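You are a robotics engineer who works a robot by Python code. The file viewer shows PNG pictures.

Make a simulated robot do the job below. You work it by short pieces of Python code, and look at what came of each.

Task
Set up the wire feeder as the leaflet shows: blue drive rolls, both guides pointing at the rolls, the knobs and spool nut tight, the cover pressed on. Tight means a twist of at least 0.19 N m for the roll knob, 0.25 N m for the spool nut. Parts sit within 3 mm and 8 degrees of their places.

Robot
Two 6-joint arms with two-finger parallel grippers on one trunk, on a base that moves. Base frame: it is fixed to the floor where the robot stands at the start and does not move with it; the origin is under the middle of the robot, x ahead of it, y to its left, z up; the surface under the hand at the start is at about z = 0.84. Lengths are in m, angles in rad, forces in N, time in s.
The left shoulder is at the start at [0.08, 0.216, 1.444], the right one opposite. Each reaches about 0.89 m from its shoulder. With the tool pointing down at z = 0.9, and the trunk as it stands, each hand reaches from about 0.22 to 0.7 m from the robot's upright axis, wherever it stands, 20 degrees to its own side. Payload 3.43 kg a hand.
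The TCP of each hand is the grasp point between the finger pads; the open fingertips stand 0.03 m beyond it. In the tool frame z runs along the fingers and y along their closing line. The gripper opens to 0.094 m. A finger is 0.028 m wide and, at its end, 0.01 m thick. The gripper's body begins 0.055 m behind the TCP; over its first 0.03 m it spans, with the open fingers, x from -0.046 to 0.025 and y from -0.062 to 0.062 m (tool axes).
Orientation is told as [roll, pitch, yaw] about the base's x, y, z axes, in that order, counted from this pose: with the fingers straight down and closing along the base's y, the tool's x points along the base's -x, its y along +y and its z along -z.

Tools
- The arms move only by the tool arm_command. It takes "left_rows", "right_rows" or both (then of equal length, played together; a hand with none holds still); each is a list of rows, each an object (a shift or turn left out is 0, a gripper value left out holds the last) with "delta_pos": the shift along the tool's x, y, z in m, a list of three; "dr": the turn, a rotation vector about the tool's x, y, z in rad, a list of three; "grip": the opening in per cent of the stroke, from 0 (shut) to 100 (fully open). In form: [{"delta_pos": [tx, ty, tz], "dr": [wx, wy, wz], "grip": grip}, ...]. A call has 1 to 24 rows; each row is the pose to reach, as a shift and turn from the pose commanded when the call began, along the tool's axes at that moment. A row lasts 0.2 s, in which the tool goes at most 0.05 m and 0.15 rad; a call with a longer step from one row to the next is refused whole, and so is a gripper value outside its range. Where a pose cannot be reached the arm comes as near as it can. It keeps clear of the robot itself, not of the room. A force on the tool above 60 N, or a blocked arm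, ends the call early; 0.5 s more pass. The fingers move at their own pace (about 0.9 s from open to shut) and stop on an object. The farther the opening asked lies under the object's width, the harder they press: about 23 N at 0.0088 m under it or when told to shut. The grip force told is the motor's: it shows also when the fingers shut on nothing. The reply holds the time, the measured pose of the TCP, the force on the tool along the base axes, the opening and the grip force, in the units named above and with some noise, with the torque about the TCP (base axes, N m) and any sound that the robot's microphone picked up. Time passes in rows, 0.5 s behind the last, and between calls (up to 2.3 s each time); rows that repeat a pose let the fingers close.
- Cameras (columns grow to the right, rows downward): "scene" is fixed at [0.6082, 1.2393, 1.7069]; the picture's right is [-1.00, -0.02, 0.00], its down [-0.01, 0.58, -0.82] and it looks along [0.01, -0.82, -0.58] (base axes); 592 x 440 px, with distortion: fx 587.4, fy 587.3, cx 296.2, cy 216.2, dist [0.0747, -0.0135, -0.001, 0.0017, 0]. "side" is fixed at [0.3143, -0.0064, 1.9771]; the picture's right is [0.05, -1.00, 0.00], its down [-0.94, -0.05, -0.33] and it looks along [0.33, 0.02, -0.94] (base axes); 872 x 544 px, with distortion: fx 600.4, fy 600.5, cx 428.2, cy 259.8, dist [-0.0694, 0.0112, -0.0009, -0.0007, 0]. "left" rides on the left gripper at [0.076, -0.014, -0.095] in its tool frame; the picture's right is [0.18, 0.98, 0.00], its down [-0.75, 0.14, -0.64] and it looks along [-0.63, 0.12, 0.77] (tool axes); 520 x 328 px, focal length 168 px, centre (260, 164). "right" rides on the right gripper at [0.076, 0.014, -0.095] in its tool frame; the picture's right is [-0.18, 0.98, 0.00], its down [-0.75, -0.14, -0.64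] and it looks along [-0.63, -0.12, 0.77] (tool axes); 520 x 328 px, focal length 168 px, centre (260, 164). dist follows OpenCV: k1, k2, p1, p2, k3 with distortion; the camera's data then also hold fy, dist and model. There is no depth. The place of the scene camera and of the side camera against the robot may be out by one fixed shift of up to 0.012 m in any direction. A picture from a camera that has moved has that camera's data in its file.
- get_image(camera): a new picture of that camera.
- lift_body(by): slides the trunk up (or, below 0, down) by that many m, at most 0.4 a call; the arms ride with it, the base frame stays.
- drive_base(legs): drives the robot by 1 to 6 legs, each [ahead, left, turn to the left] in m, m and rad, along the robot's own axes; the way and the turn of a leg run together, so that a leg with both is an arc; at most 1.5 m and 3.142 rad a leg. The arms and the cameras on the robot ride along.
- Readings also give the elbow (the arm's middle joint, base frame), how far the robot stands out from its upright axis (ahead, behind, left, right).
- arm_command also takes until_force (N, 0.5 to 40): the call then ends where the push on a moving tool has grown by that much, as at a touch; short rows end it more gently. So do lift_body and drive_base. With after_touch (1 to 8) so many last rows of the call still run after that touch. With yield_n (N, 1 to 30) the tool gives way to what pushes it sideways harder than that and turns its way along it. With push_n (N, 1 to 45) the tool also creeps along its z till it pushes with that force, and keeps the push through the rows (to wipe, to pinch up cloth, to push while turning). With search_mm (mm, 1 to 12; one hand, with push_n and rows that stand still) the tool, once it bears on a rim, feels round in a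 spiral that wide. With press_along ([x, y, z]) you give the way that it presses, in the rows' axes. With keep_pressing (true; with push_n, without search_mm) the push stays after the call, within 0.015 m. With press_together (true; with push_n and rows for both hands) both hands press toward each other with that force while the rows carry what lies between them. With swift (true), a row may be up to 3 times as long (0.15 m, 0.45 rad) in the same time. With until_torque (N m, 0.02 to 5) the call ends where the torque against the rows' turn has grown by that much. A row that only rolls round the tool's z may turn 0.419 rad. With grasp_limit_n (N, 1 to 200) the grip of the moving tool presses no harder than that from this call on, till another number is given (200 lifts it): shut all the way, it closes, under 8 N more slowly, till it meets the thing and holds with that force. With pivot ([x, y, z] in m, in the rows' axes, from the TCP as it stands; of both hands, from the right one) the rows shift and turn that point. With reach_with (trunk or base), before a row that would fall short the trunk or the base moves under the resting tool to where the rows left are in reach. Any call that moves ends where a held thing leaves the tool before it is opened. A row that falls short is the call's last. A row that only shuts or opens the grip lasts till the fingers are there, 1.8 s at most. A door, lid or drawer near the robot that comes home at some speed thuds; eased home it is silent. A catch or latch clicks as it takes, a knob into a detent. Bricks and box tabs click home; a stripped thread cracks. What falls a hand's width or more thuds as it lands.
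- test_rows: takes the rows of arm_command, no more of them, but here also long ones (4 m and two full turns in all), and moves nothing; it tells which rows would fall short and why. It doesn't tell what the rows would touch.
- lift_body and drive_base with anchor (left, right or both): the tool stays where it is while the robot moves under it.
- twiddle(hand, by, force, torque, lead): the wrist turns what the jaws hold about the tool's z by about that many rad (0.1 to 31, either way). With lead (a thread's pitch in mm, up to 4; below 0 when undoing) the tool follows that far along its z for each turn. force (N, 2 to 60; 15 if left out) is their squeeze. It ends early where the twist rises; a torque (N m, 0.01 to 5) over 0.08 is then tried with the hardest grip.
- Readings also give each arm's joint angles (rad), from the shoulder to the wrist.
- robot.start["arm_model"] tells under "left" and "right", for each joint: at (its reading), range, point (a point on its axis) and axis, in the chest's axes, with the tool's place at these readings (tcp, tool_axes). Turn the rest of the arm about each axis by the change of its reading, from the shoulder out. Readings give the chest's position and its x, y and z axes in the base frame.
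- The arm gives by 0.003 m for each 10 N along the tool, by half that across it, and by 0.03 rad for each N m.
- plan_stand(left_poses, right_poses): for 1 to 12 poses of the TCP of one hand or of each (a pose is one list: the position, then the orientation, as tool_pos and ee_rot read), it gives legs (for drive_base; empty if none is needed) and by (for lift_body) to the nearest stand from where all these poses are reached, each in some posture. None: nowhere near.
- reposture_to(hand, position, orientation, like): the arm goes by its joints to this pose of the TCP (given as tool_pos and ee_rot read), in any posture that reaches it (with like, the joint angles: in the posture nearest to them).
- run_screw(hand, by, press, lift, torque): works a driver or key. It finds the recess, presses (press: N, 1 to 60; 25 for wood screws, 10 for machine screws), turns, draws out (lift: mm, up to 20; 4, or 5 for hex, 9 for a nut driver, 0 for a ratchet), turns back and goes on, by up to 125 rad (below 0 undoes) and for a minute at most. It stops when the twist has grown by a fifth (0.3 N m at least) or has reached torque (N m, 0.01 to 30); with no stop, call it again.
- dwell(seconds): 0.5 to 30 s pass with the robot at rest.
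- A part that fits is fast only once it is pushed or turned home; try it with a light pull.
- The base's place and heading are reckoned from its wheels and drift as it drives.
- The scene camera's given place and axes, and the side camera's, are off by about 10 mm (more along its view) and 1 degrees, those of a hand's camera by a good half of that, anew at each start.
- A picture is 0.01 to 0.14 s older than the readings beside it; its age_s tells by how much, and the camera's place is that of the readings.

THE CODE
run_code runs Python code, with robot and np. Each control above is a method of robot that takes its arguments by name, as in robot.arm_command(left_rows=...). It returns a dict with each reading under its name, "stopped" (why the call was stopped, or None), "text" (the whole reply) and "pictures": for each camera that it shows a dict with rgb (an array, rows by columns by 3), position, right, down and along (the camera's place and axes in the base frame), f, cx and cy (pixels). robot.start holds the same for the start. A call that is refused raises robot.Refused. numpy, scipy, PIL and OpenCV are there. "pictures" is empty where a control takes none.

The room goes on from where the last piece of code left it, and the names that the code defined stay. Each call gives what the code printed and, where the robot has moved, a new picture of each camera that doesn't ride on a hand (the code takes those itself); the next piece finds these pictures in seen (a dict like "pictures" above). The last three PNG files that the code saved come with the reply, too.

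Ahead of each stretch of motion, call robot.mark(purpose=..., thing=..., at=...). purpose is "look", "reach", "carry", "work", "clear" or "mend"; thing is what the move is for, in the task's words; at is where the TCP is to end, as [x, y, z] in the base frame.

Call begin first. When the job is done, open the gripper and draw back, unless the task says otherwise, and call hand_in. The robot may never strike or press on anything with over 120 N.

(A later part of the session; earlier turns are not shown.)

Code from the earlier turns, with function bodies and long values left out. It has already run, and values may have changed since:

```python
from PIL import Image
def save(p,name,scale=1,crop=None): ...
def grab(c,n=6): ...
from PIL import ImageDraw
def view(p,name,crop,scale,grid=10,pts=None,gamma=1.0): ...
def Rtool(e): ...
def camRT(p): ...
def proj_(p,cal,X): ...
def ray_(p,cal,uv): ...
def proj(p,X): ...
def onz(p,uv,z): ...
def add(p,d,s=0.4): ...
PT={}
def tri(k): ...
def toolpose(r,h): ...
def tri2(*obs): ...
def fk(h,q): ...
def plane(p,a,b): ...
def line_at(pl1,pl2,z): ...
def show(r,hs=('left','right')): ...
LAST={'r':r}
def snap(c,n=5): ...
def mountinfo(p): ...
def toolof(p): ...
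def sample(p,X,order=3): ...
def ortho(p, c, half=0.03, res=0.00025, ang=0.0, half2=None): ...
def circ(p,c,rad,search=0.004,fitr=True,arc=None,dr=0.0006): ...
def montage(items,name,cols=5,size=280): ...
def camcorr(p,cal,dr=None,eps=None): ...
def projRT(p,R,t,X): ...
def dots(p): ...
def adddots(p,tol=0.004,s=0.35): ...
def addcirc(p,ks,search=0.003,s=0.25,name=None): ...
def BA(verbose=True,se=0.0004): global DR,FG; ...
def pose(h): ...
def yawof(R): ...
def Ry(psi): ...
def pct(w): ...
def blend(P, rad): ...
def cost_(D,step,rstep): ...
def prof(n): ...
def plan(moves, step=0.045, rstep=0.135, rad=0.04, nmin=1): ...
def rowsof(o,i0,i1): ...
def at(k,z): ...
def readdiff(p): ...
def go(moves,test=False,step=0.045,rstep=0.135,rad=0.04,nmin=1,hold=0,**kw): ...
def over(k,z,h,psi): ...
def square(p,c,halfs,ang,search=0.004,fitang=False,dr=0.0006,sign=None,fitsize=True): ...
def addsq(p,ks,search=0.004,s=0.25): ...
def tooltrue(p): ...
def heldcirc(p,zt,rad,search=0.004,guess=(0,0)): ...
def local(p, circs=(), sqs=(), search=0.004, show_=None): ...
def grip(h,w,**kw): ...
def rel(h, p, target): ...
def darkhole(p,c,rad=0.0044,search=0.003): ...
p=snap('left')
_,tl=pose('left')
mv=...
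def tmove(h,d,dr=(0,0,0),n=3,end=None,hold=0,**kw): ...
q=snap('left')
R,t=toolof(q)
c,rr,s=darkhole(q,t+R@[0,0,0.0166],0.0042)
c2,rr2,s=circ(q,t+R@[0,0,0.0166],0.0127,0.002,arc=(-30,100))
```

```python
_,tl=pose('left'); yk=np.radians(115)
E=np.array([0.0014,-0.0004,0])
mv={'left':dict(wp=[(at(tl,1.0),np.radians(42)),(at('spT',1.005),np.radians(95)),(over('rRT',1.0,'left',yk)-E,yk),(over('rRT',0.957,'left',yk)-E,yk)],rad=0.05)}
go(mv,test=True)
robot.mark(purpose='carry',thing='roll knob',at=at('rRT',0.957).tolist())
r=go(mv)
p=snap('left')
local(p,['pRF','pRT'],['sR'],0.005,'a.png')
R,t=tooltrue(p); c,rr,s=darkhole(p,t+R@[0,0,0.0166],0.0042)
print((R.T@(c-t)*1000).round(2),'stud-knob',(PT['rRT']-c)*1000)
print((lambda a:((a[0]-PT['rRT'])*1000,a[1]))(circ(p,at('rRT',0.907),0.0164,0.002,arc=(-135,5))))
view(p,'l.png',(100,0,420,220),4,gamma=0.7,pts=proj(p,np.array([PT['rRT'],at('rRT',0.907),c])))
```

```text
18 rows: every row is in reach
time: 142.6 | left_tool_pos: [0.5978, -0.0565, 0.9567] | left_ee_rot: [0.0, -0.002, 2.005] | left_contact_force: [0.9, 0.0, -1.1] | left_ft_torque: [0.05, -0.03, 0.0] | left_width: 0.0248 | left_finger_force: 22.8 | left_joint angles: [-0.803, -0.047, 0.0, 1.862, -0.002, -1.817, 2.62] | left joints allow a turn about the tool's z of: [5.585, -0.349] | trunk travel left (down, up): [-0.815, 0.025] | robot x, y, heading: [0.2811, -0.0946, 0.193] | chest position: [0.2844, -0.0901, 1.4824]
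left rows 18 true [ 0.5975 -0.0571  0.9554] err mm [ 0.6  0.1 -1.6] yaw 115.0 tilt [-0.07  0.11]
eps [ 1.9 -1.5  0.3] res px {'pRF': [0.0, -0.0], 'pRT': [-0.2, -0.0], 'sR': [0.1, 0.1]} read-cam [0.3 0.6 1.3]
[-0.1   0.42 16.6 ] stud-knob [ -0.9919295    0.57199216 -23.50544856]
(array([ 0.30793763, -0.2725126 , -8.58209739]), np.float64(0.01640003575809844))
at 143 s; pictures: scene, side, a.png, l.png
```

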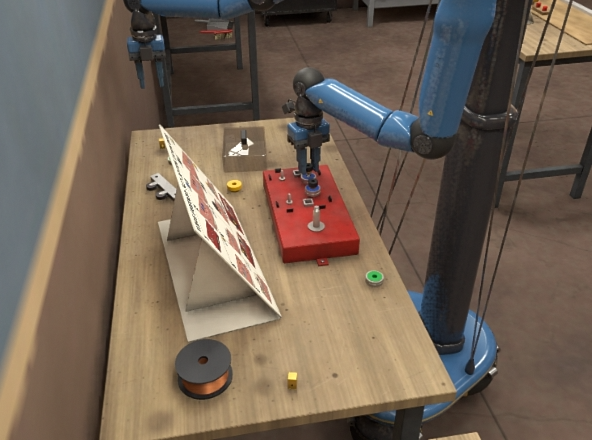

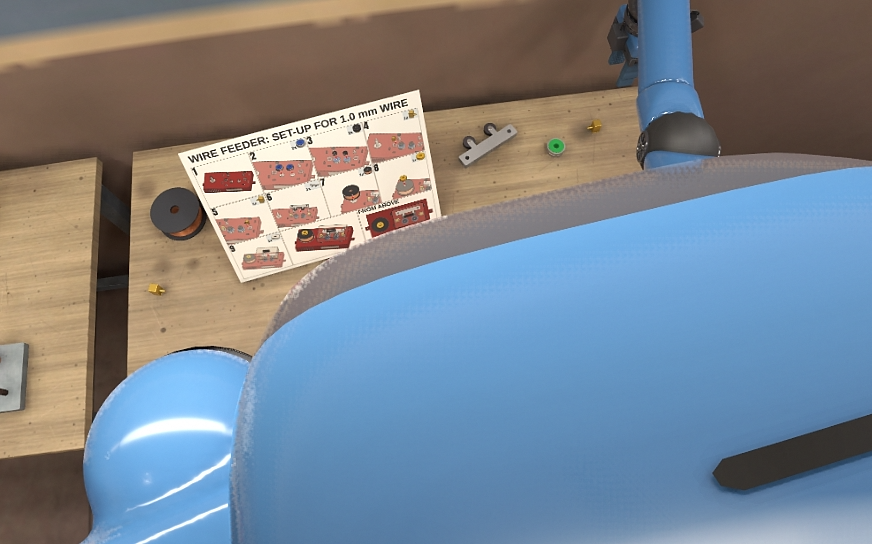

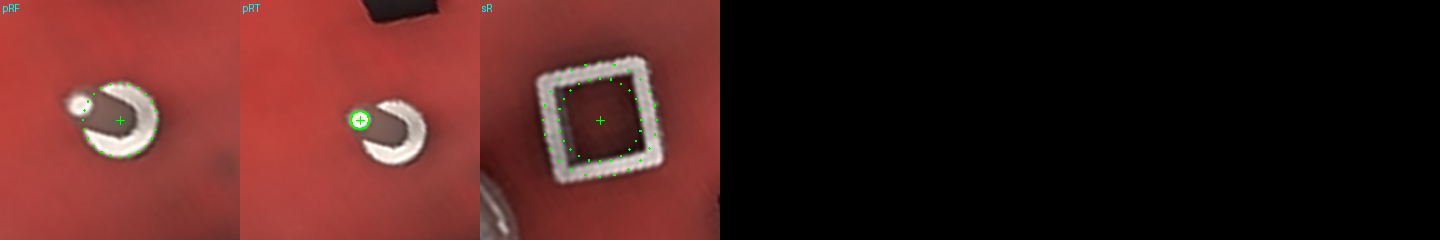

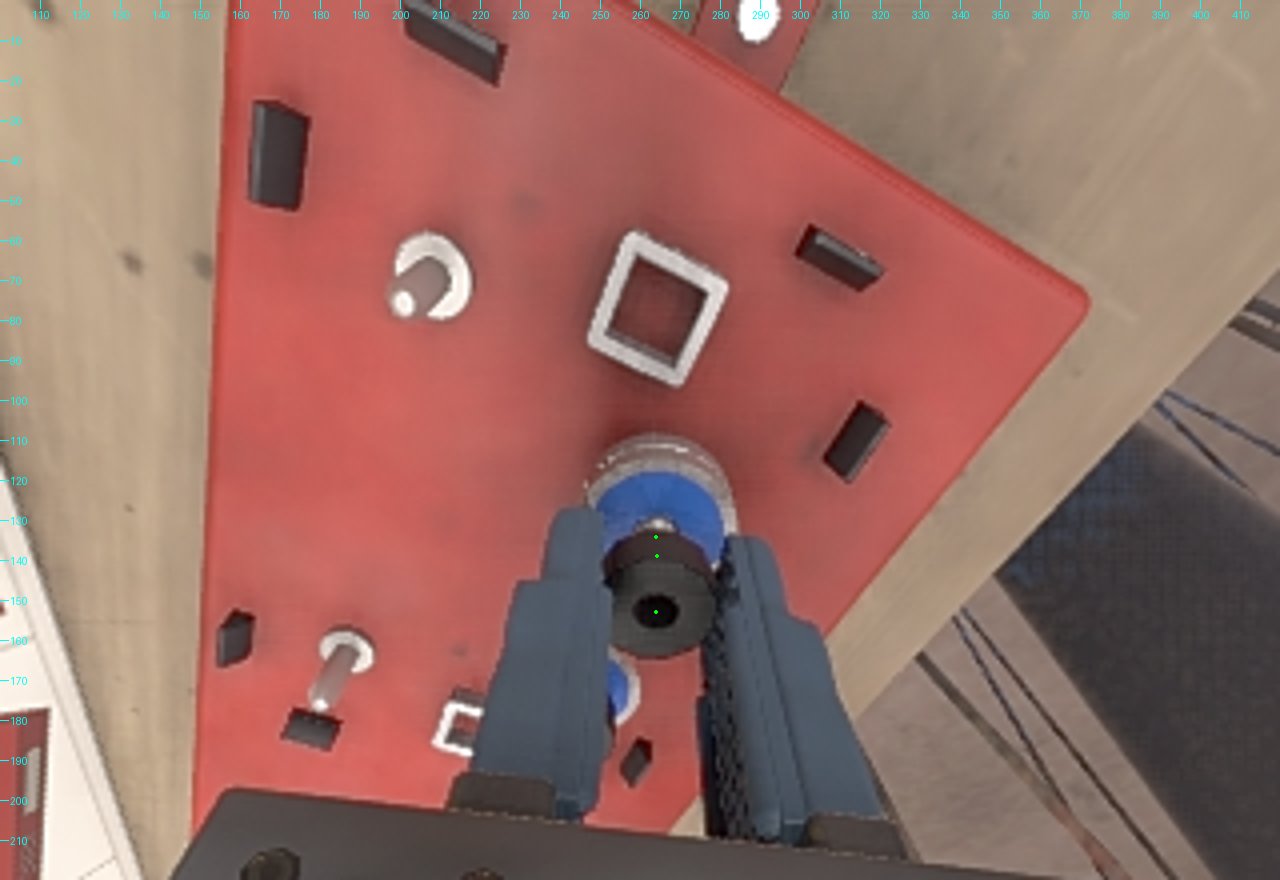

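```python
_,t=pose('left'); d=np.array([-0.0009,0.0005,0])
mv={'left':dict(wp=[(t+d+[0,0,-0.002],None),(at(t+d,0.944),None)],rad=0.001,keeptilt=True)}
r=go(mv,step=0.003,until_force=3)
p=snap('left'); local(p,['pRF','pRT'],['sR'],0.005)
R,t=tooltrue(p); c,rr,s=darkhole(p,t+R@[0,0,0.0166],0.0042); e=(PT['rRT']-c)*1000
print(t,(R.T@(c-t)*1000).round(2),'stud-knob',e)
if -17.6<e[2]<-15.5 and np.hypot(*e[:2])<1.0:
    robot.mark(purpose='work',thing='roll knob',at=at('rRT',0.943).tolist())
    rows=[dict(delta_pos=[0,0,0],dr=[0,0,np.pi*10/6*(i+1)/14]) for i in range(14)]
    r=robot.arm_command(left_rows=rows,push_n=3,until_torque=0.12); LAST['r']=r; show(r,('left',))
    p=snap('left'); local(p,['pRF','pRT','pLF'],['sR','sL'],0.005)
    R,t=tooltrue(p); c,rr,s=darkhole(p,t+R@[0,0,0.0166],0.0042); print(t,(R.T@(c-t)*1000).round(2),'stud-knob',(PT['rRT']-c)*1000)
view(p,'l.png',(100,0,420,220),4,gamma=0.7)
```

```text
time: 144.1 | left_tool_pos: [0.5972, -0.0573, 0.9492] | left_ee_rot: [0.0, -0.002, 2.003] | left_contact_force: [-0.9, -0.3, 1.4] | left_ft_torque: [-0.02, 0.08, 0.02] | left_width: 0.0248 | left_finger_force: 23.0 | left_joint angles: [-0.803, -0.052, 0.0, 1.847, 0.0, -1.794, 2.618] | left joints allow a turn about the tool's z of: [5.585, -0.349] | trunk travel left (down, up): [-0.815, 0.025] | robot x, y, heading: [0.2812, -0.0946, 0.193] | chest position: [0.2845, -0.0919, 1.4835] | stopped in row 5 (left hand): the force on the tool changed by as much as was asked; the commanded pose now lies on the row's line, as far along as the tool got
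left rows 6 true [ 0.5967 -0.0578  0.9487] err mm [ 0.1 -1.1  4.7] yaw 114.8 tilt [-0.13  0.08]
eps [ 1.9 -0.6  0.2] res px {'pRF': [-0.0, 0.0], 'pRT': [-0.1, 0.0], 'sR': [0.1, 0.0]} read-cam [0.5 0.5 0.5]
[ 0.59856925 -0.05830886  0.94892523] [-0.02  0.35 16.6 ] stud-knob [ -0.17664779   0.30027582 -16.7431904 ]
time: 148.0 | left_tool_pos: [0.5951, -0.0578, 0.9473] | left_ee_rot: [0.004, 0.002, 3.054] | left_contact_force: [-3.8, -2.4, 1.3] | left_ft_torque: [-0.06, 0.12, 0.04] | left_width: 0.0247 | left_finger_force: 23.0 | left_joint angles: [-0.803, -0.054, 0.0, 1.841, 0.002, -1.787, -2.616] | left joints allow a turn about the tool's z of: [0.349, -5.585] | trunk travel left (down, up): [-0.815, 0.025] | robot x, y, heading: [0.2811, -0.0946, 0.193] | chest position: [0.283, -0.093, 1.4839]
eps [ 3.1 -0.2  0.1] res px {'pRF': [0.1, 0.0], 'pRT': [-0.0, 0.1], 'pLF': [-0.1, -0.1], 'sR': [0.0, -0.0], 'sL': [0.0, -0.1]} read-cam [-0.3 -0.2 -0.4]
[ 0.59842072 -0.0577728   0.94782716] [ 0.03  1.28 16.6 ] stud-knob [ -0.29209791   0.9467275  -15.64508338]
at 148 s; pictures: scene, side, l.png
```

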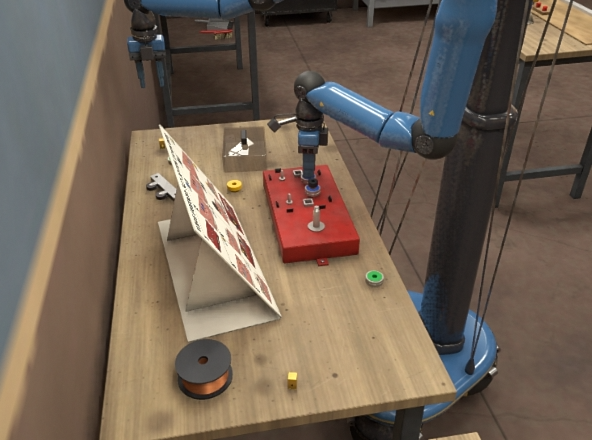

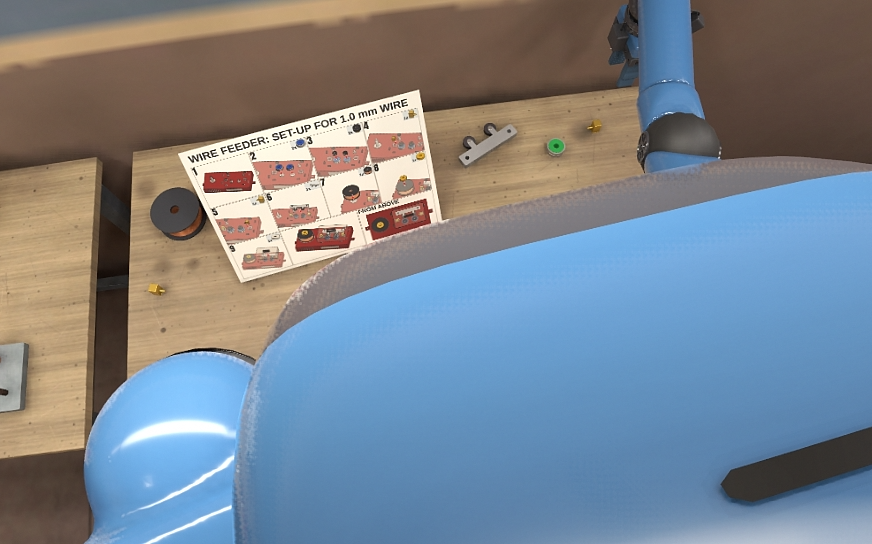

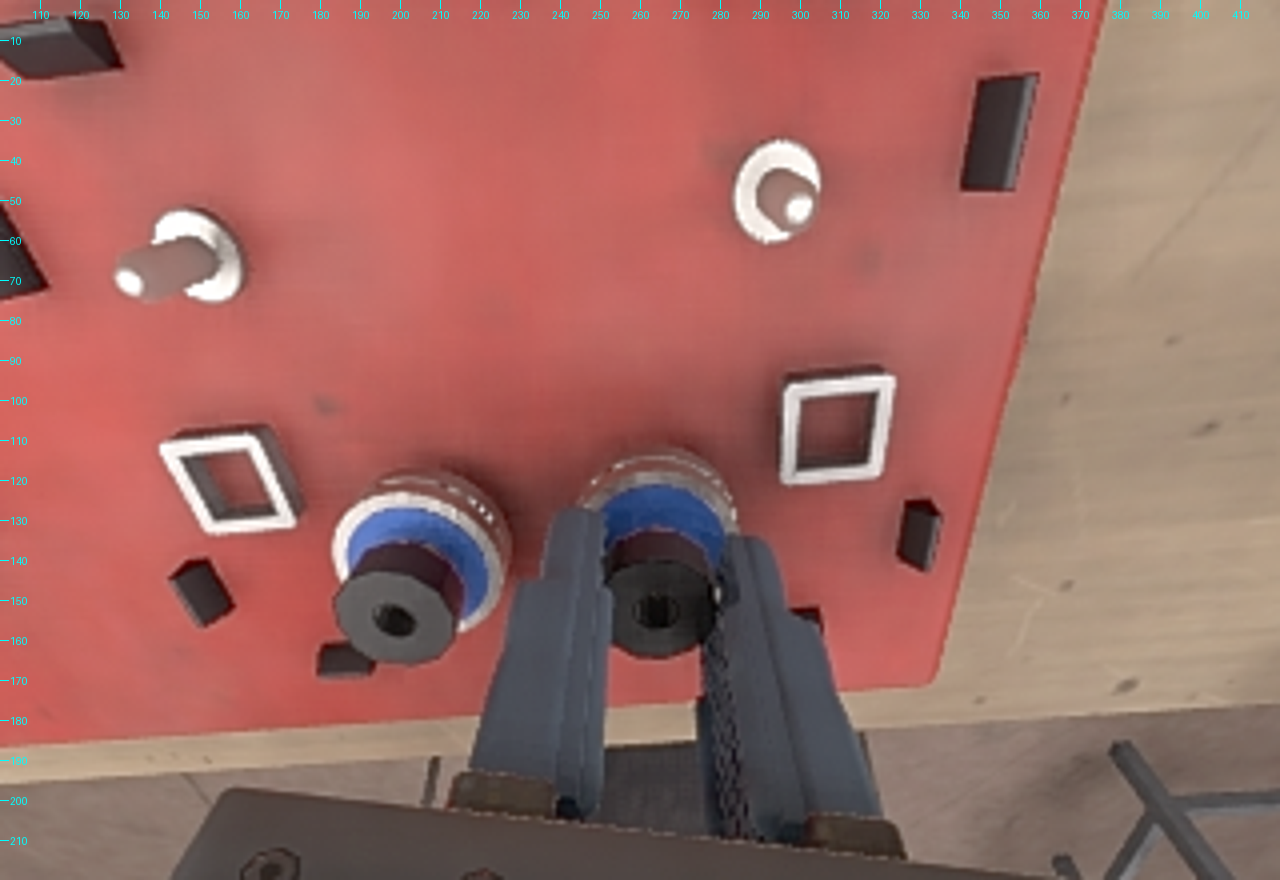

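```python
def stroke(h,ang,back,wopen,wgrip,lead,shift=(0,0,0),tq=0.12):
    n=int(np.ceil(back/0.41))
    rows=[dict(grip=pct(wopen))]+[dict(delta_pos=(np.array(shift)*(i+1)/n).tolist(),dr=[0,0,-back*(i+1)/n]) for i in range(n)]
    rows.append(dict(rows[-1],grip=pct(wgrip)))
    r=robot.arm_command(**{h+'_rows':rows}); LAST['r']=r
    print('back',r['time'],r['stopped'],r[h+'_width'],r[h+'_finger_force'],r[h+'_contact_force'],r[h+'_joint angles'][6])
    if r['stopped']: return r
    n=int(np.ceil(ang/0.41))
    rows=[dict(delta_pos=[0,0,lead*ang/(2*np.pi)*(i+1)/n],dr=[0,0,ang*(i+1)/n]) for i in range(n)]
    r=robot.arm_command(**{h+'_rows':rows},until_torque=tq); LAST['r']=r
    print('fwd',r['time'],r['stopped'],r[h+'_width'],r[h+'_finger_force'],r[h+'_contact_force'],r[h+'_ft_torque'],r[h+'_tool_pos'],r[h+'_joint angles'][6])
    for l in r['text'].split('\n'):
        if 'sound' in l or 'heard' in l: print(l)
    return r
A=np.pi*10/6
R,_=pose('left'); sh=R.T@np.array([-0.0005,-0.0003,0])
for i in range(3):
    try: r=stroke('left',A,A,0.034,0.0205,0.00125,shift=sh if i==0 else (0,0,0))
    except robot.Refused as e: print('refused',e); break
    if r['stopped']: break
p=snap('left'); local(p,['pRF','pRT','pLF'],['sR','sL'],0.005)
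R,t=tooltrue(p); c,rr,s=darkhole(p,t+R@[0,0,0.0166],0.0042); print(t,(R.T@(c-t)*1000).round(2),'stud-knob',(PT['rRT']-c)*1000)
view(p,'l.png',(100,0,420,220),4,gamma=0.7)
```

```text
back 153.7 None 0.0247 11.6 [-3.5, -0.5, 0.0] 2.625
fwd 156.7 None 0.0247 11.2 [-0.5, 0.7, 0.7] [-0.08, 0.03, 0.04] [0.5962, -0.0586, 0.9451] -2.613
back 161.5 None 0.0247 11.6 [-1.3, 0.1, 1.1] 2.625
fwd 164.5 None 0.0245 11.7 [-3.2, -2.4, -0.1] [-0.07, -0.05, 0.02] [0.5967, -0.0591, 0.9434] -2.616
back 169.9 None 0.0245 11.8 [-0.6, -0.4, 0.3] 2.628
fwd 172.9 None 0.0245 11.1 [0.1, 1.5, 1.3] [0.01, 0.03, 0.02] [0.5966, -0.0573, 0.9429] -2.609
eps [2.7 1.3 1.3] res px {'pRF': [0.1, 0.1], 'pRT': [0.0, 0.2], 'pLF': [-0.2, -0.1], 'sR': [0.0, -0.0], 'sL': [-0.1, -0.1]} read-cam [ 0.1  2.  -0. ]
[ 0.59921838 -0.05793747  0.94416142] [-1.82  1.17 16.6 ] stud-knob [  0.70424608   0.82497288 -11.9793359 ]
at 173 s; pictures: scene, side, l.png
```

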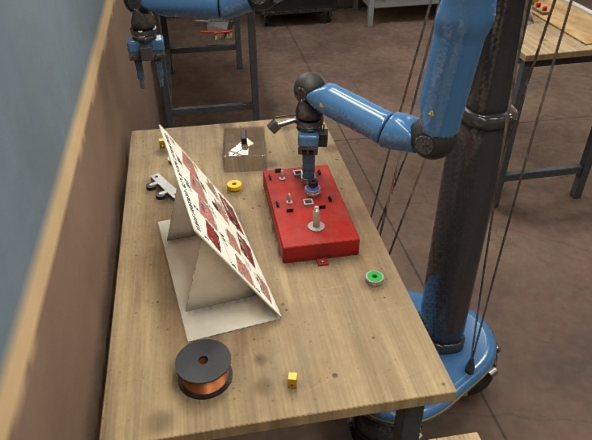

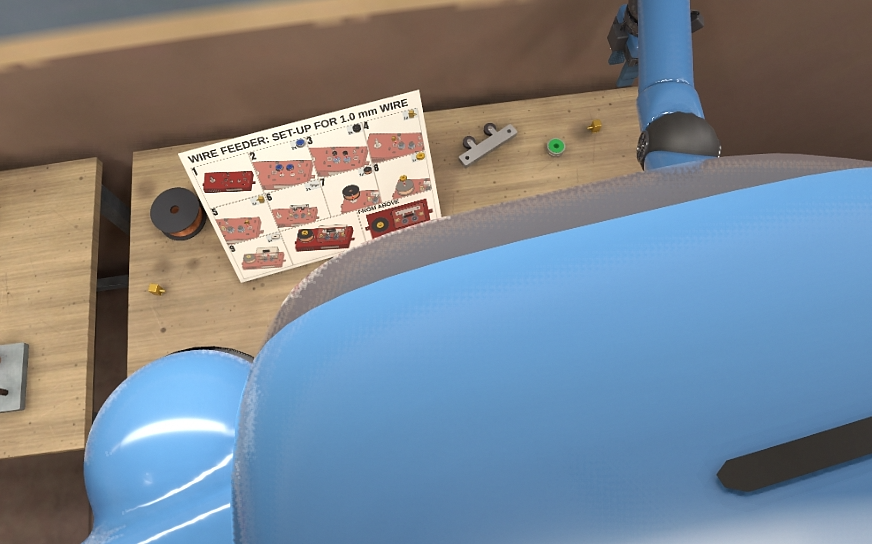

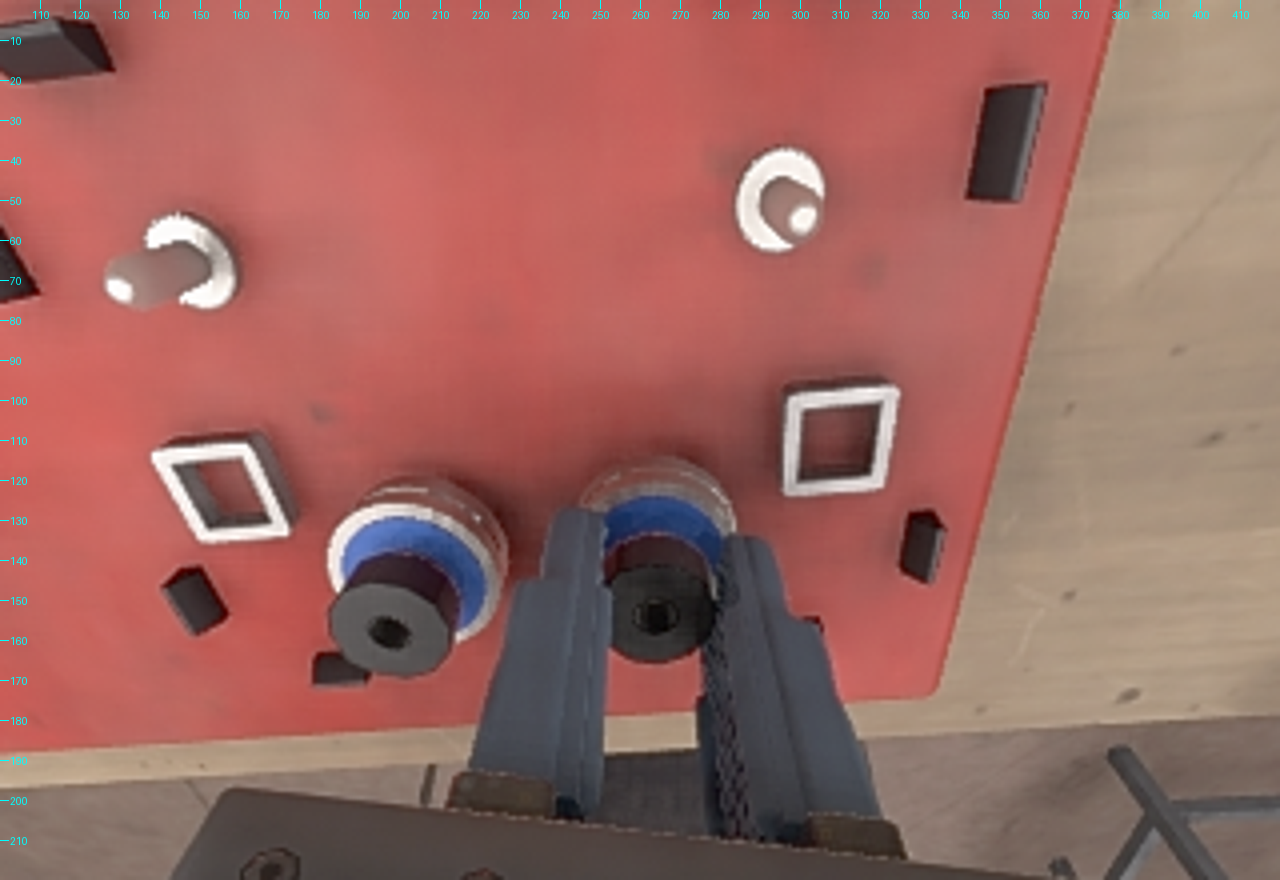

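```python
R,_=pose('left'); sh=R.T@np.array([-0.0004,0.0,0.0004])
r=stroke('left',np.pi*1.5,A,0.034,0.0205,0.00125,shift=sh,tq=0.1)
r=robot.twiddle(hand='left',by=8,force=15,torque=0.27,lead=1.25); LAST['r']=r; show(r,('left',))
p=snap('left'); print(toolof(p)[1],np.degrees(yawof(toolof(p)[0])))
view(p,'l.png',(100,0,420,220),4,gamma=0.7)
```

```text
back 177.2 None 0.025 11.4 [0.4, 0.3, 0.6] 2.627
fwd 180.1 stopped in row 12 (left hand): the torque grew by the amount asked; the commanded pose is now the measured one 0.025 10.8 [1.5, -0.9, 0.5] [0.04, 0.01, -0.1] [0.5977, -0.0571, 0.943] -1.562
time: 219.0 | left_tool_pos: [0.5972, -0.059, 0.9425] | left_ee_rot: [0.0, 0.0, -0.746] | left_contact_force: [-0.5, -1.5, 0.2] | left_mean force: [-0.34, -0.42, 0.14] | left_ft_torque: [-0.01, 0.01, 0.04] | left_width: 0.0389 | left_finger_force: 0.0 | left_joint angles: [-0.805, -0.054, 0.0, 1.827, 0.0, -1.773, -0.131] | trunk travel left (down, up): [-0.815, 0.025] | robot x, y, heading: [0.2811, -0.0946, 0.193] | chest position: [0.2847, -0.0907, 1.4821] | fingers rolled: 7.994 | strokes: 4
[ 0.59610735 -0.05880474  0.94278263] -42.74442962024238
at 219 s; pictures: scene, side, l.png
```

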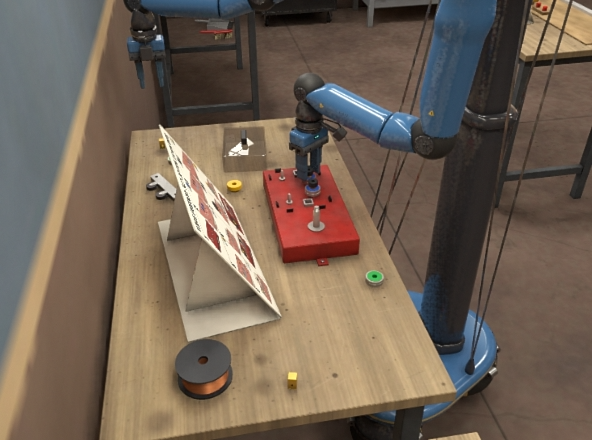

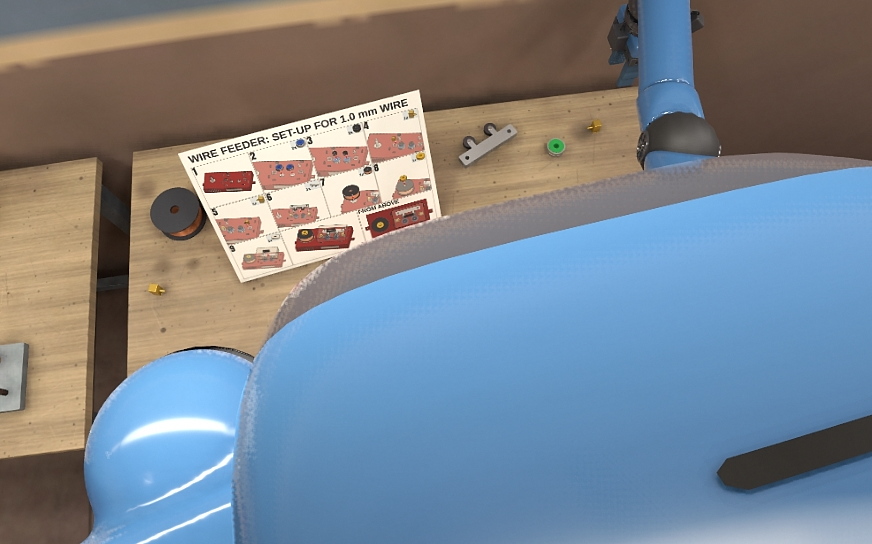

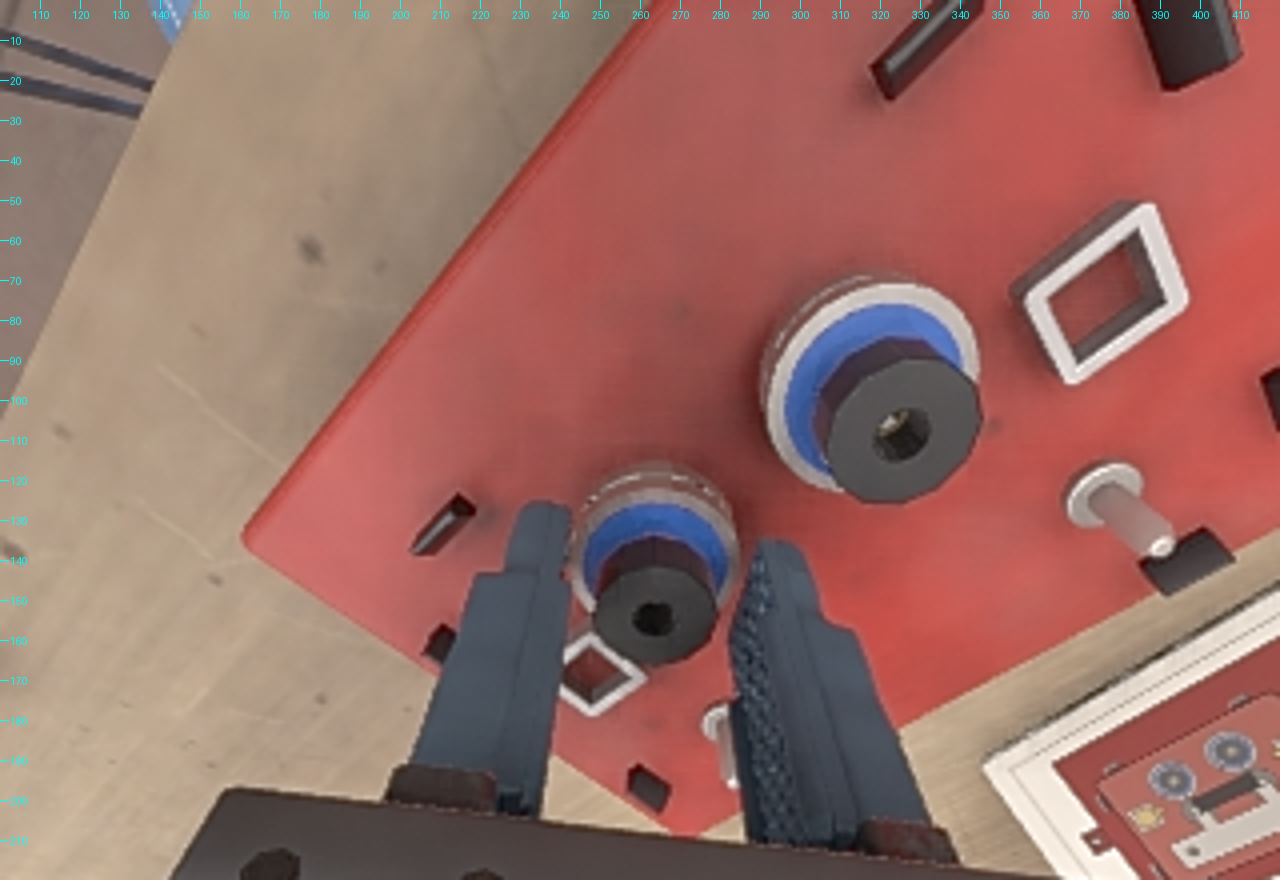

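```python
print(r['text'])
local(p,['pLF','pLT'],['sL','sR'],0.005)
pp=dict(p); pp['rgb']=(255*(p['rgb']/255.)**0.6)
it=[]
for k in ('rLT','rRT'):
  for z in (0.9255,0.9265,0.9275,0.9285):
    c2,rr2,s=circ(pp,at(k,z),0.0127,0.002,arc=(-130,40)); c,rr,s=darkhole(p,at(k,z),0.0042,0.002); print(k,z,((c-PT[k])*1000).round(1),round(rr*1000,2),((c2-PT[k])*1000).round(1),round(rr2*1000,2))
  it.append((pp,at(k,0.9268),0.022,[0.0042,0.0127],k))
montage(it,'a.png',2,600)
PK2=p
```

```text
time: 219.0
left_tool_pos: [0.5972, -0.059, 0.9425]
left_ee_rot: [0.0, 0.0, -0.746]
left_contact_force: [-0.5, -1.5, 0.2]
left_mean force: [-0.34, -0.42, 0.14]
left_ft_torque: [-0.01, 0.01, 0.04]
left_width: 0.0389
left_finger_force: 0.0
left_joint angles: [-0.805, -0.054, 0.0, 1.827, 0.0, -1.773, -0.131]
left_elbow: [0.3376, 0.1287, 1.1197]
right_tool_pos: [1.0375, -0.3334, 1.0684]
right_ee_rot: [-0.004, 0.004, 1.793]
right_contact_force: [-0.6, 0.1, -0.4]
right_mean force: [0.24, 0.27, 0.11]
right_ft_torque: [-0.02, 0.01, -0.04]
right_width: 0.0406
right_finger_force: 0.0
right_joint angles: [0.262, 0.949, 0.0, 0.646, -0.002, -1.592, -1.864]
right_elbow: [0.7193, -0.308, 1.3041]
trunk travel left (down, up): [-0.815, 0.025]
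robot x, y, heading: [0.2811, -0.0946, 0.193]
stands out: [0.743, 0.388, 0.376, 0.485]
chest position: [0.2847, -0.0907, 1.4821]
chest axes: [[0.982, 0.1889, -0.0002], [-0.1889, 0.982, 0.0001], [0.0003, 0.0, 1.0]]
fingers rolled: 7.994
strokes: 4
eps [0.6 1.3 0.1] res px {'pLF': [0.1, 0.2], 'pLT': [-0.1, -0.0], 'sL': [0.1, 0.0], 'sR': [-0.1, -0.2]} read-cam [ 1.1 -0.2 -0.3]
rLT 0.9255 [0.7 0.2 9.9] 4.46 [ 1.  -0.1  9.9] 12.54
rLT 0.9265 [ 0.2  0.  10.9] 4.42 [ 0.5 -0.3 10.9] 12.4
rLT 0.9275 [-0.4 -0.1 11.9] 4.37 [-0.9 -0.  11.9] 13.0
rLT 0.9285 [-0.9 -0.2 12.9] 4.34 [-1.4 -0.2 12.9] 12.87
rRT 0.9255 [ 0.9 -1.   9.9] 4.25 [ 0.7 -0.4  9.9] 13.02
rRT 0.9265 [ 0.3 -0.6 10.9] 4.21 [ 0.  -0.  10.9] 12.9
rRT 0.9275 [-0.4 -0.2 11.9] 4.17 [-0.6  0.4 11.9] 12.8
rRT 0.9285 [-1.   0.2 12.9] 4.13 [-1.2  0.7 12.9] 12.66
at 219 s; pictures: a.png
```

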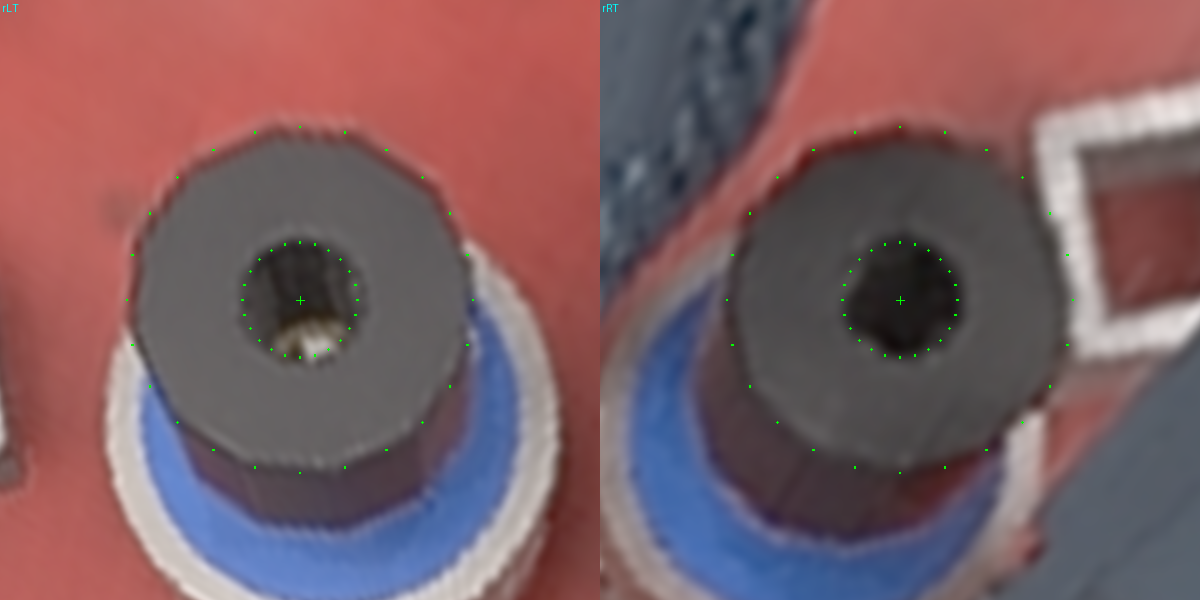

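```python
robot.mark(purpose='work',thing='roll knob',at=at('rRT',0.943).tolist())
r=grip('left',0)
rows=[dict(dr=[0,0,0.025*(i+1)]) for i in range(20)]
r=robot.arm_command(left_rows=rows,until_torque=0.25); LAST['r']=r; show(r,('left',))
p=snap('left'); pp=dict(p); pp['rgb']=(255*(p['rgb']/255.)**0.6)
local(p,['pLF','pLT'],['sL'],0.005)
montage([(pp,at(k,0.9268),0.022,[0.0042,0.0127],k) for k in ('rLT','rRT')],'a.png',2,600)
```

```text
time: 219.8 | left_tool_pos: [0.5975, -0.0591, 0.9422] | left_ee_rot: [0.0, 0.0, -0.746] | left_contact_force: [-0.8, -0.1, 0.0] | left_mean force: [-0.17, 0.3, 0.11] | left_ft_torque: [0.01, 0.0, -0.02] | left_width: 0.0245 | left_finger_force: 22.4 | left_joint angles: [-0.805, -0.052, 0.0, 1.826, 0.0, -1.772, -0.131] | left joints allow a turn about the tool's z of: [2.793, -3.142] | trunk travel left (down, up): [-0.815, 0.025] | robot x, y, heading: [0.2811, -0.0946, 0.193] | chest position: [0.2847, -0.0908, 1.4821]
time: 220.8 | left_tool_pos: [0.5973, -0.0589, 0.9422] | left_ee_rot: [-0.001, -0.002, -0.781] | left_contact_force: [-0.6, 0.1, 0.9] | left_ft_torque: [-0.07, 0.03, -0.27] | left_width: 0.0244 | left_finger_force: 23.0 | left_joint angles: [-0.805, -0.054, 0.0, 1.827, 0.0, -1.772, -0.168] | left joints allow a turn about the tool's z of: [2.793, -3.142] | trunk travel left (down, up): [-0.815, 0.025] | robot x, y, heading: [0.2811, -0.0946, 0.193] | chest position: [0.2847, -0.0907, 1.4821] | stopped in row 3 (left hand): the torque grew by the amount asked; the commanded pose is now the measured one
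eps [-0.4  1.8 -0.2] res px {'pLF': [0.1, 0.0], 'pLT': [-0.1, -0.1], 'sL': [0.1, 0.0]} read-cam [ 0.2  0.5 -0.7]
at 221 s; pictures: scene, side, a.png
```

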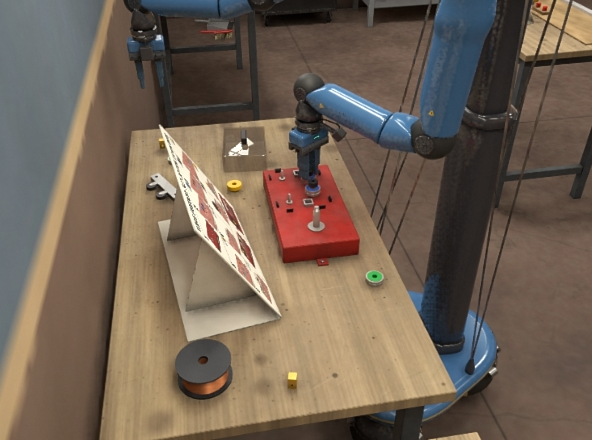

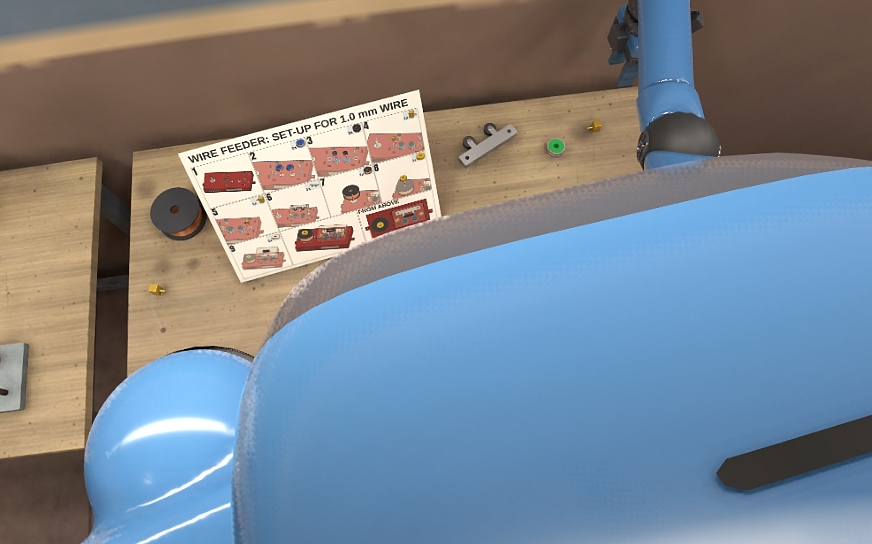

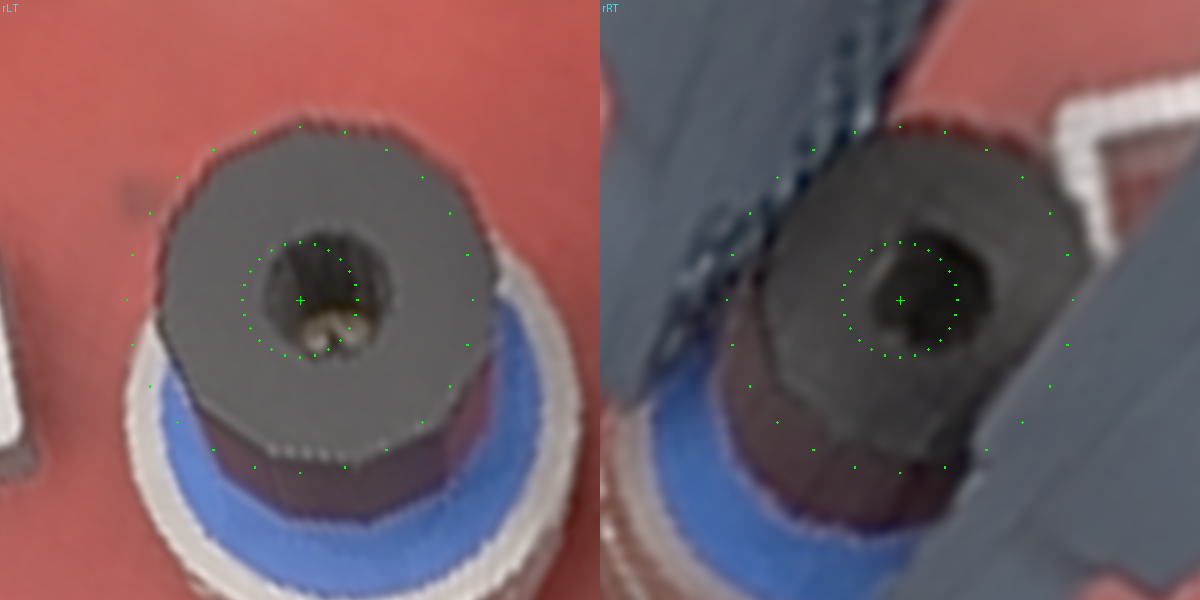

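```python
robot.mark(purpose='clear',thing='roll knob',at=at('rRT',1.0).tolist())
r=grip('left',0.038)
_,tl=pose('left'); yg=np.radians(-93)
mv={'left':dict(wp=[(at(tl,1.0),None),(at('spT',1.005),np.radians(-55)),(np.array([0.60,0.45,0.995]),np.radians(-85)),(at('guL',0.97),yg),(at('guL',0.912),yg)],grip=0.036,rad=0.05)}
go(mv,test=True)
robot.mark(purpose='reach',thing='inlet guide',at=at('guL',0.912).tolist())
r=go(mv)
q=snap('left'); PG=q
view(q,'l.png',(100,0,420,220),4,grid=20,pts=proj(q,np.array([PT['guL']])))
R,t=toolof(q)
c,dd,a=square(q,PT['guL'],(0.008,),np.radians(-3),0.004,True); print((R.T@(c-t)*1000).round(2),dd,np.degrees(a),np.degrees(yawof(R)))
def sqview(p,c,a,halfs,name,half=0.025,size=700):
    o=Image.fromarray(ortho(p,c,half,2*half/size,ang=a).astype(np.uint8)); d=ImageDraw.Draw(o); m=size/2
    for hh in halfs:
        k=hh/half*m
        for s in np.linspace(-k,k,9):
            for X,Y in((m+s,m-k),(m+s,m+k),(m-k,m+s),(m+k,m+s)): d.ellipse([X-1.2,Y-1.2,X+1.2,Y+1.2],fill=(0,255,0))
    if name: o.save(name)
    return o
sqview(q,c,a,[0.008+dd],'a.png')
```

```text
time: 221.8 | left_tool_pos: [0.5969, -0.059, 0.9425] | left_ee_rot: [0.001, -0.001, -0.771] | left_contact_force: [-0.5, 0.2, -0.4] | left_mean force: [-0.31, 0.43, 0.21] | left_ft_torque: [0.0, 0.04, -0.01] | left_width: 0.0384 | left_finger_force: 0.1 | left_joint angles: [-0.805, -0.054, 0.0, 1.829, 0.0, -1.773, -0.157] | left joints allow a turn about the tool's z of: [2.793, -3.142] | trunk travel left (down, up): [-0.815, 0.025] | robot x, y, heading: [0.2812, -0.0946, 0.193] | chest position: [0.2847, -0.0908, 1.4821]
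18 rows: every row is in reach
time: 225.7 | left_tool_pos: [0.6311, 0.5517, 0.9122] | left_ee_rot: [0.001, -0.001, -1.629] | left_contact_force: [0.2, 0.2, 0.3] | left_ft_torque: [-0.01, 0.06, 0.01] | left_width: 0.036 | left_finger_force: 0.0 | left_joint angles: [0.742, 0.497, 0.0, 0.986, 0.003, -1.484, -2.56] | left joints allow a turn about the tool's z of: [0.349, -5.411] | trunk travel left (down, up): [-0.815, 0.025] | robot x, y, heading: [0.2811, -0.0946, 0.193] | chest position: [0.2846, -0.0909, 1.4821]
left rows 18 true [0.6319 0.5518 0.9129] err mm [1.1 0.4 0.9] yaw -93.4 tilt [ 0.04 -0.17]
[-1.17 -0.1  47.09] -0.0004894167588984761 -5.198890125611941 -93.3573958821355
at 226 s; pictures: scene, side, l.png, a.png
```

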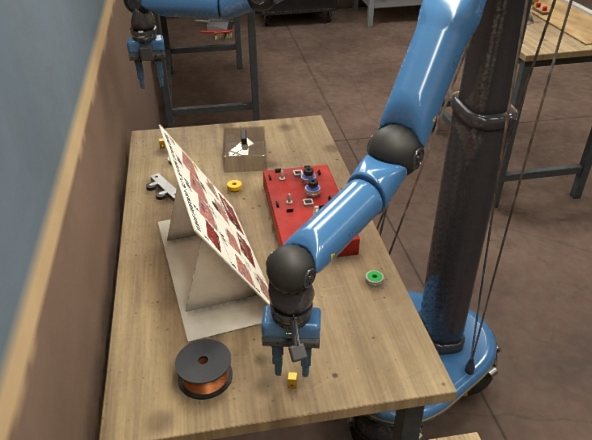

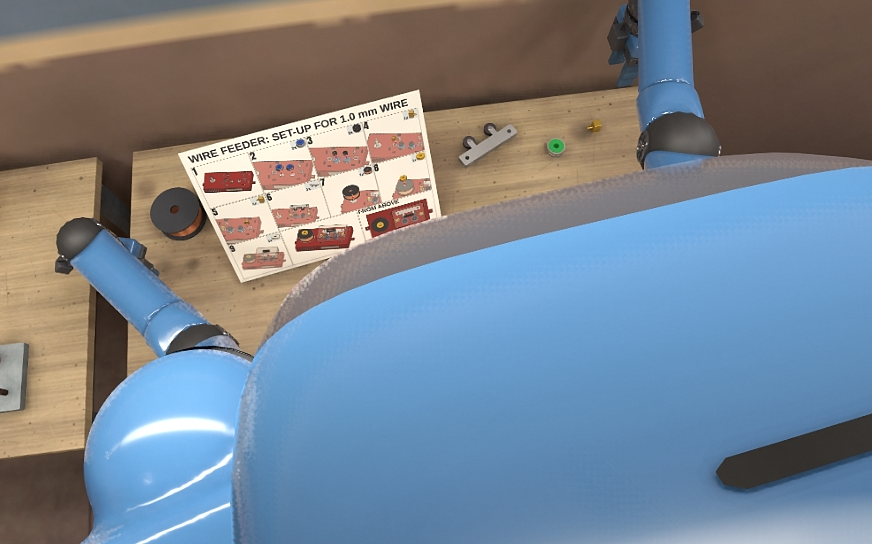

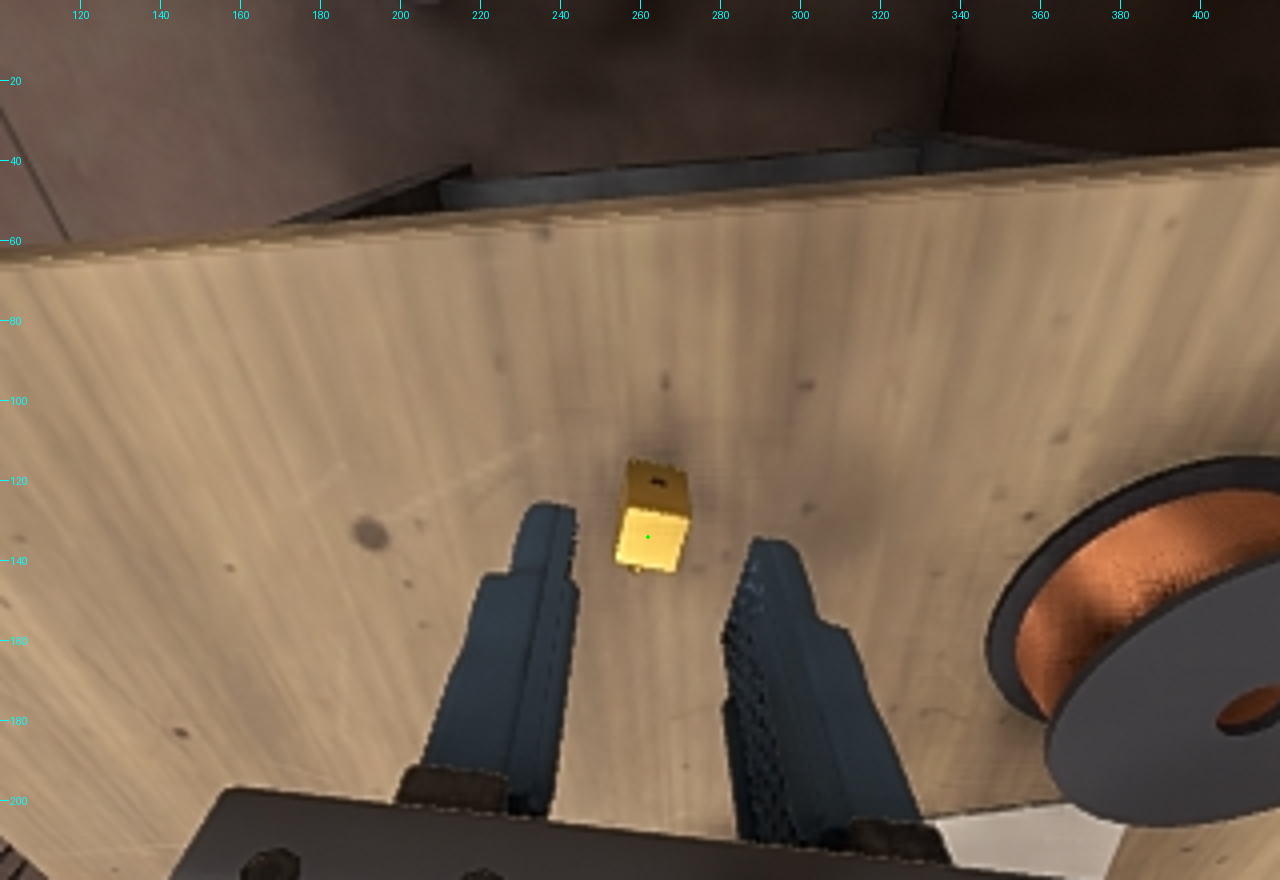

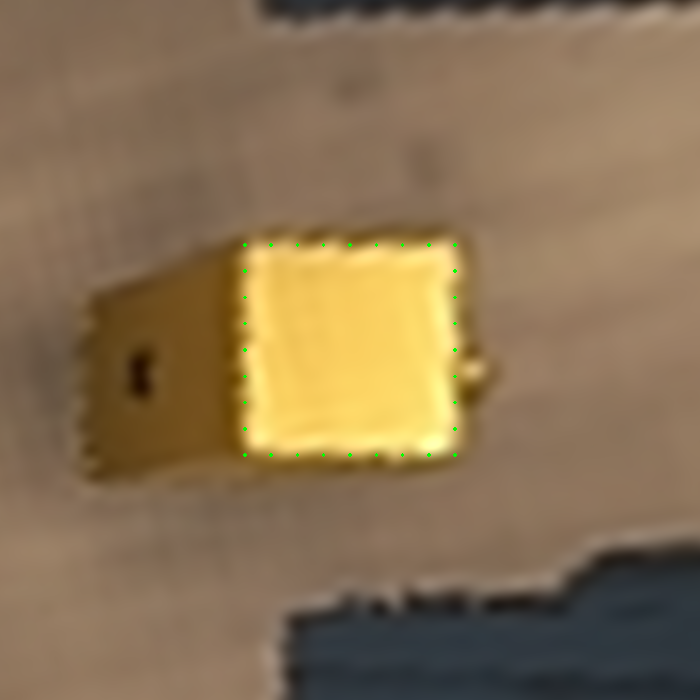

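```python
robot.mark(purpose='reach',thing='inlet guide',at=at('guL',0.880).tolist())
r=tmove('left',[-0.0012,-0.0005,0.0325],dr=[0,0,0.031],n=3,hold=1,end=0)
q=snap('left'); R,t=toolof(q); PG2=q
c,dd,a=square(q,at(t,0.8658),(0.0077,),yawof(R),0.003,True); print(t,(R.T@(c-t)*1000).round(2),dd,np.degrees(a),np.degrees(yawof(R)))
sqview(q,c,yawof(R),[0.008],'a.png')
view(q,'l.png',(200,100,330,210),8,gamma=0.8)
cs,rs,_=circ(PG,PT['spool'],0.042,0.006,arc=(30,200)); print('spool',cs,rs)
```

```text
time: 227.3 | left_tool_pos: [0.6333, 0.5498, 0.8789] | left_ee_rot: [0.001, -0.002, -1.659] | left_contact_force: [0.8, 0.4, 0.2] | left_mean force: [0.1, -0.22, 0.01] | left_ft_torque: [0.05, -0.01, 0.01] | left_width: 0.0151 | left_finger_force: 22.7 | left_joint angles: [0.738, 0.536, 0.0, 0.81, 0.002, -1.346, -2.587] | left joints allow a turn about the tool's z of: [0.349, -5.585] | trunk travel left (down, up): [-0.815, 0.025] | robot x, y, heading: [0.2811, -0.0946, 0.193] | chest position: [0.2848, -0.0906, 1.4821]
[0.63275801 0.54941512 0.87866437] [ 0.36  0.57 12.86] -0.00037683363633941793 -93.91307320968217 -95.08664497359597
spool [0.79120128 0.53047021 0.88336173] 0.04948086231597995
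at 227 s; pictures: scene, side, a.png, l.png
```

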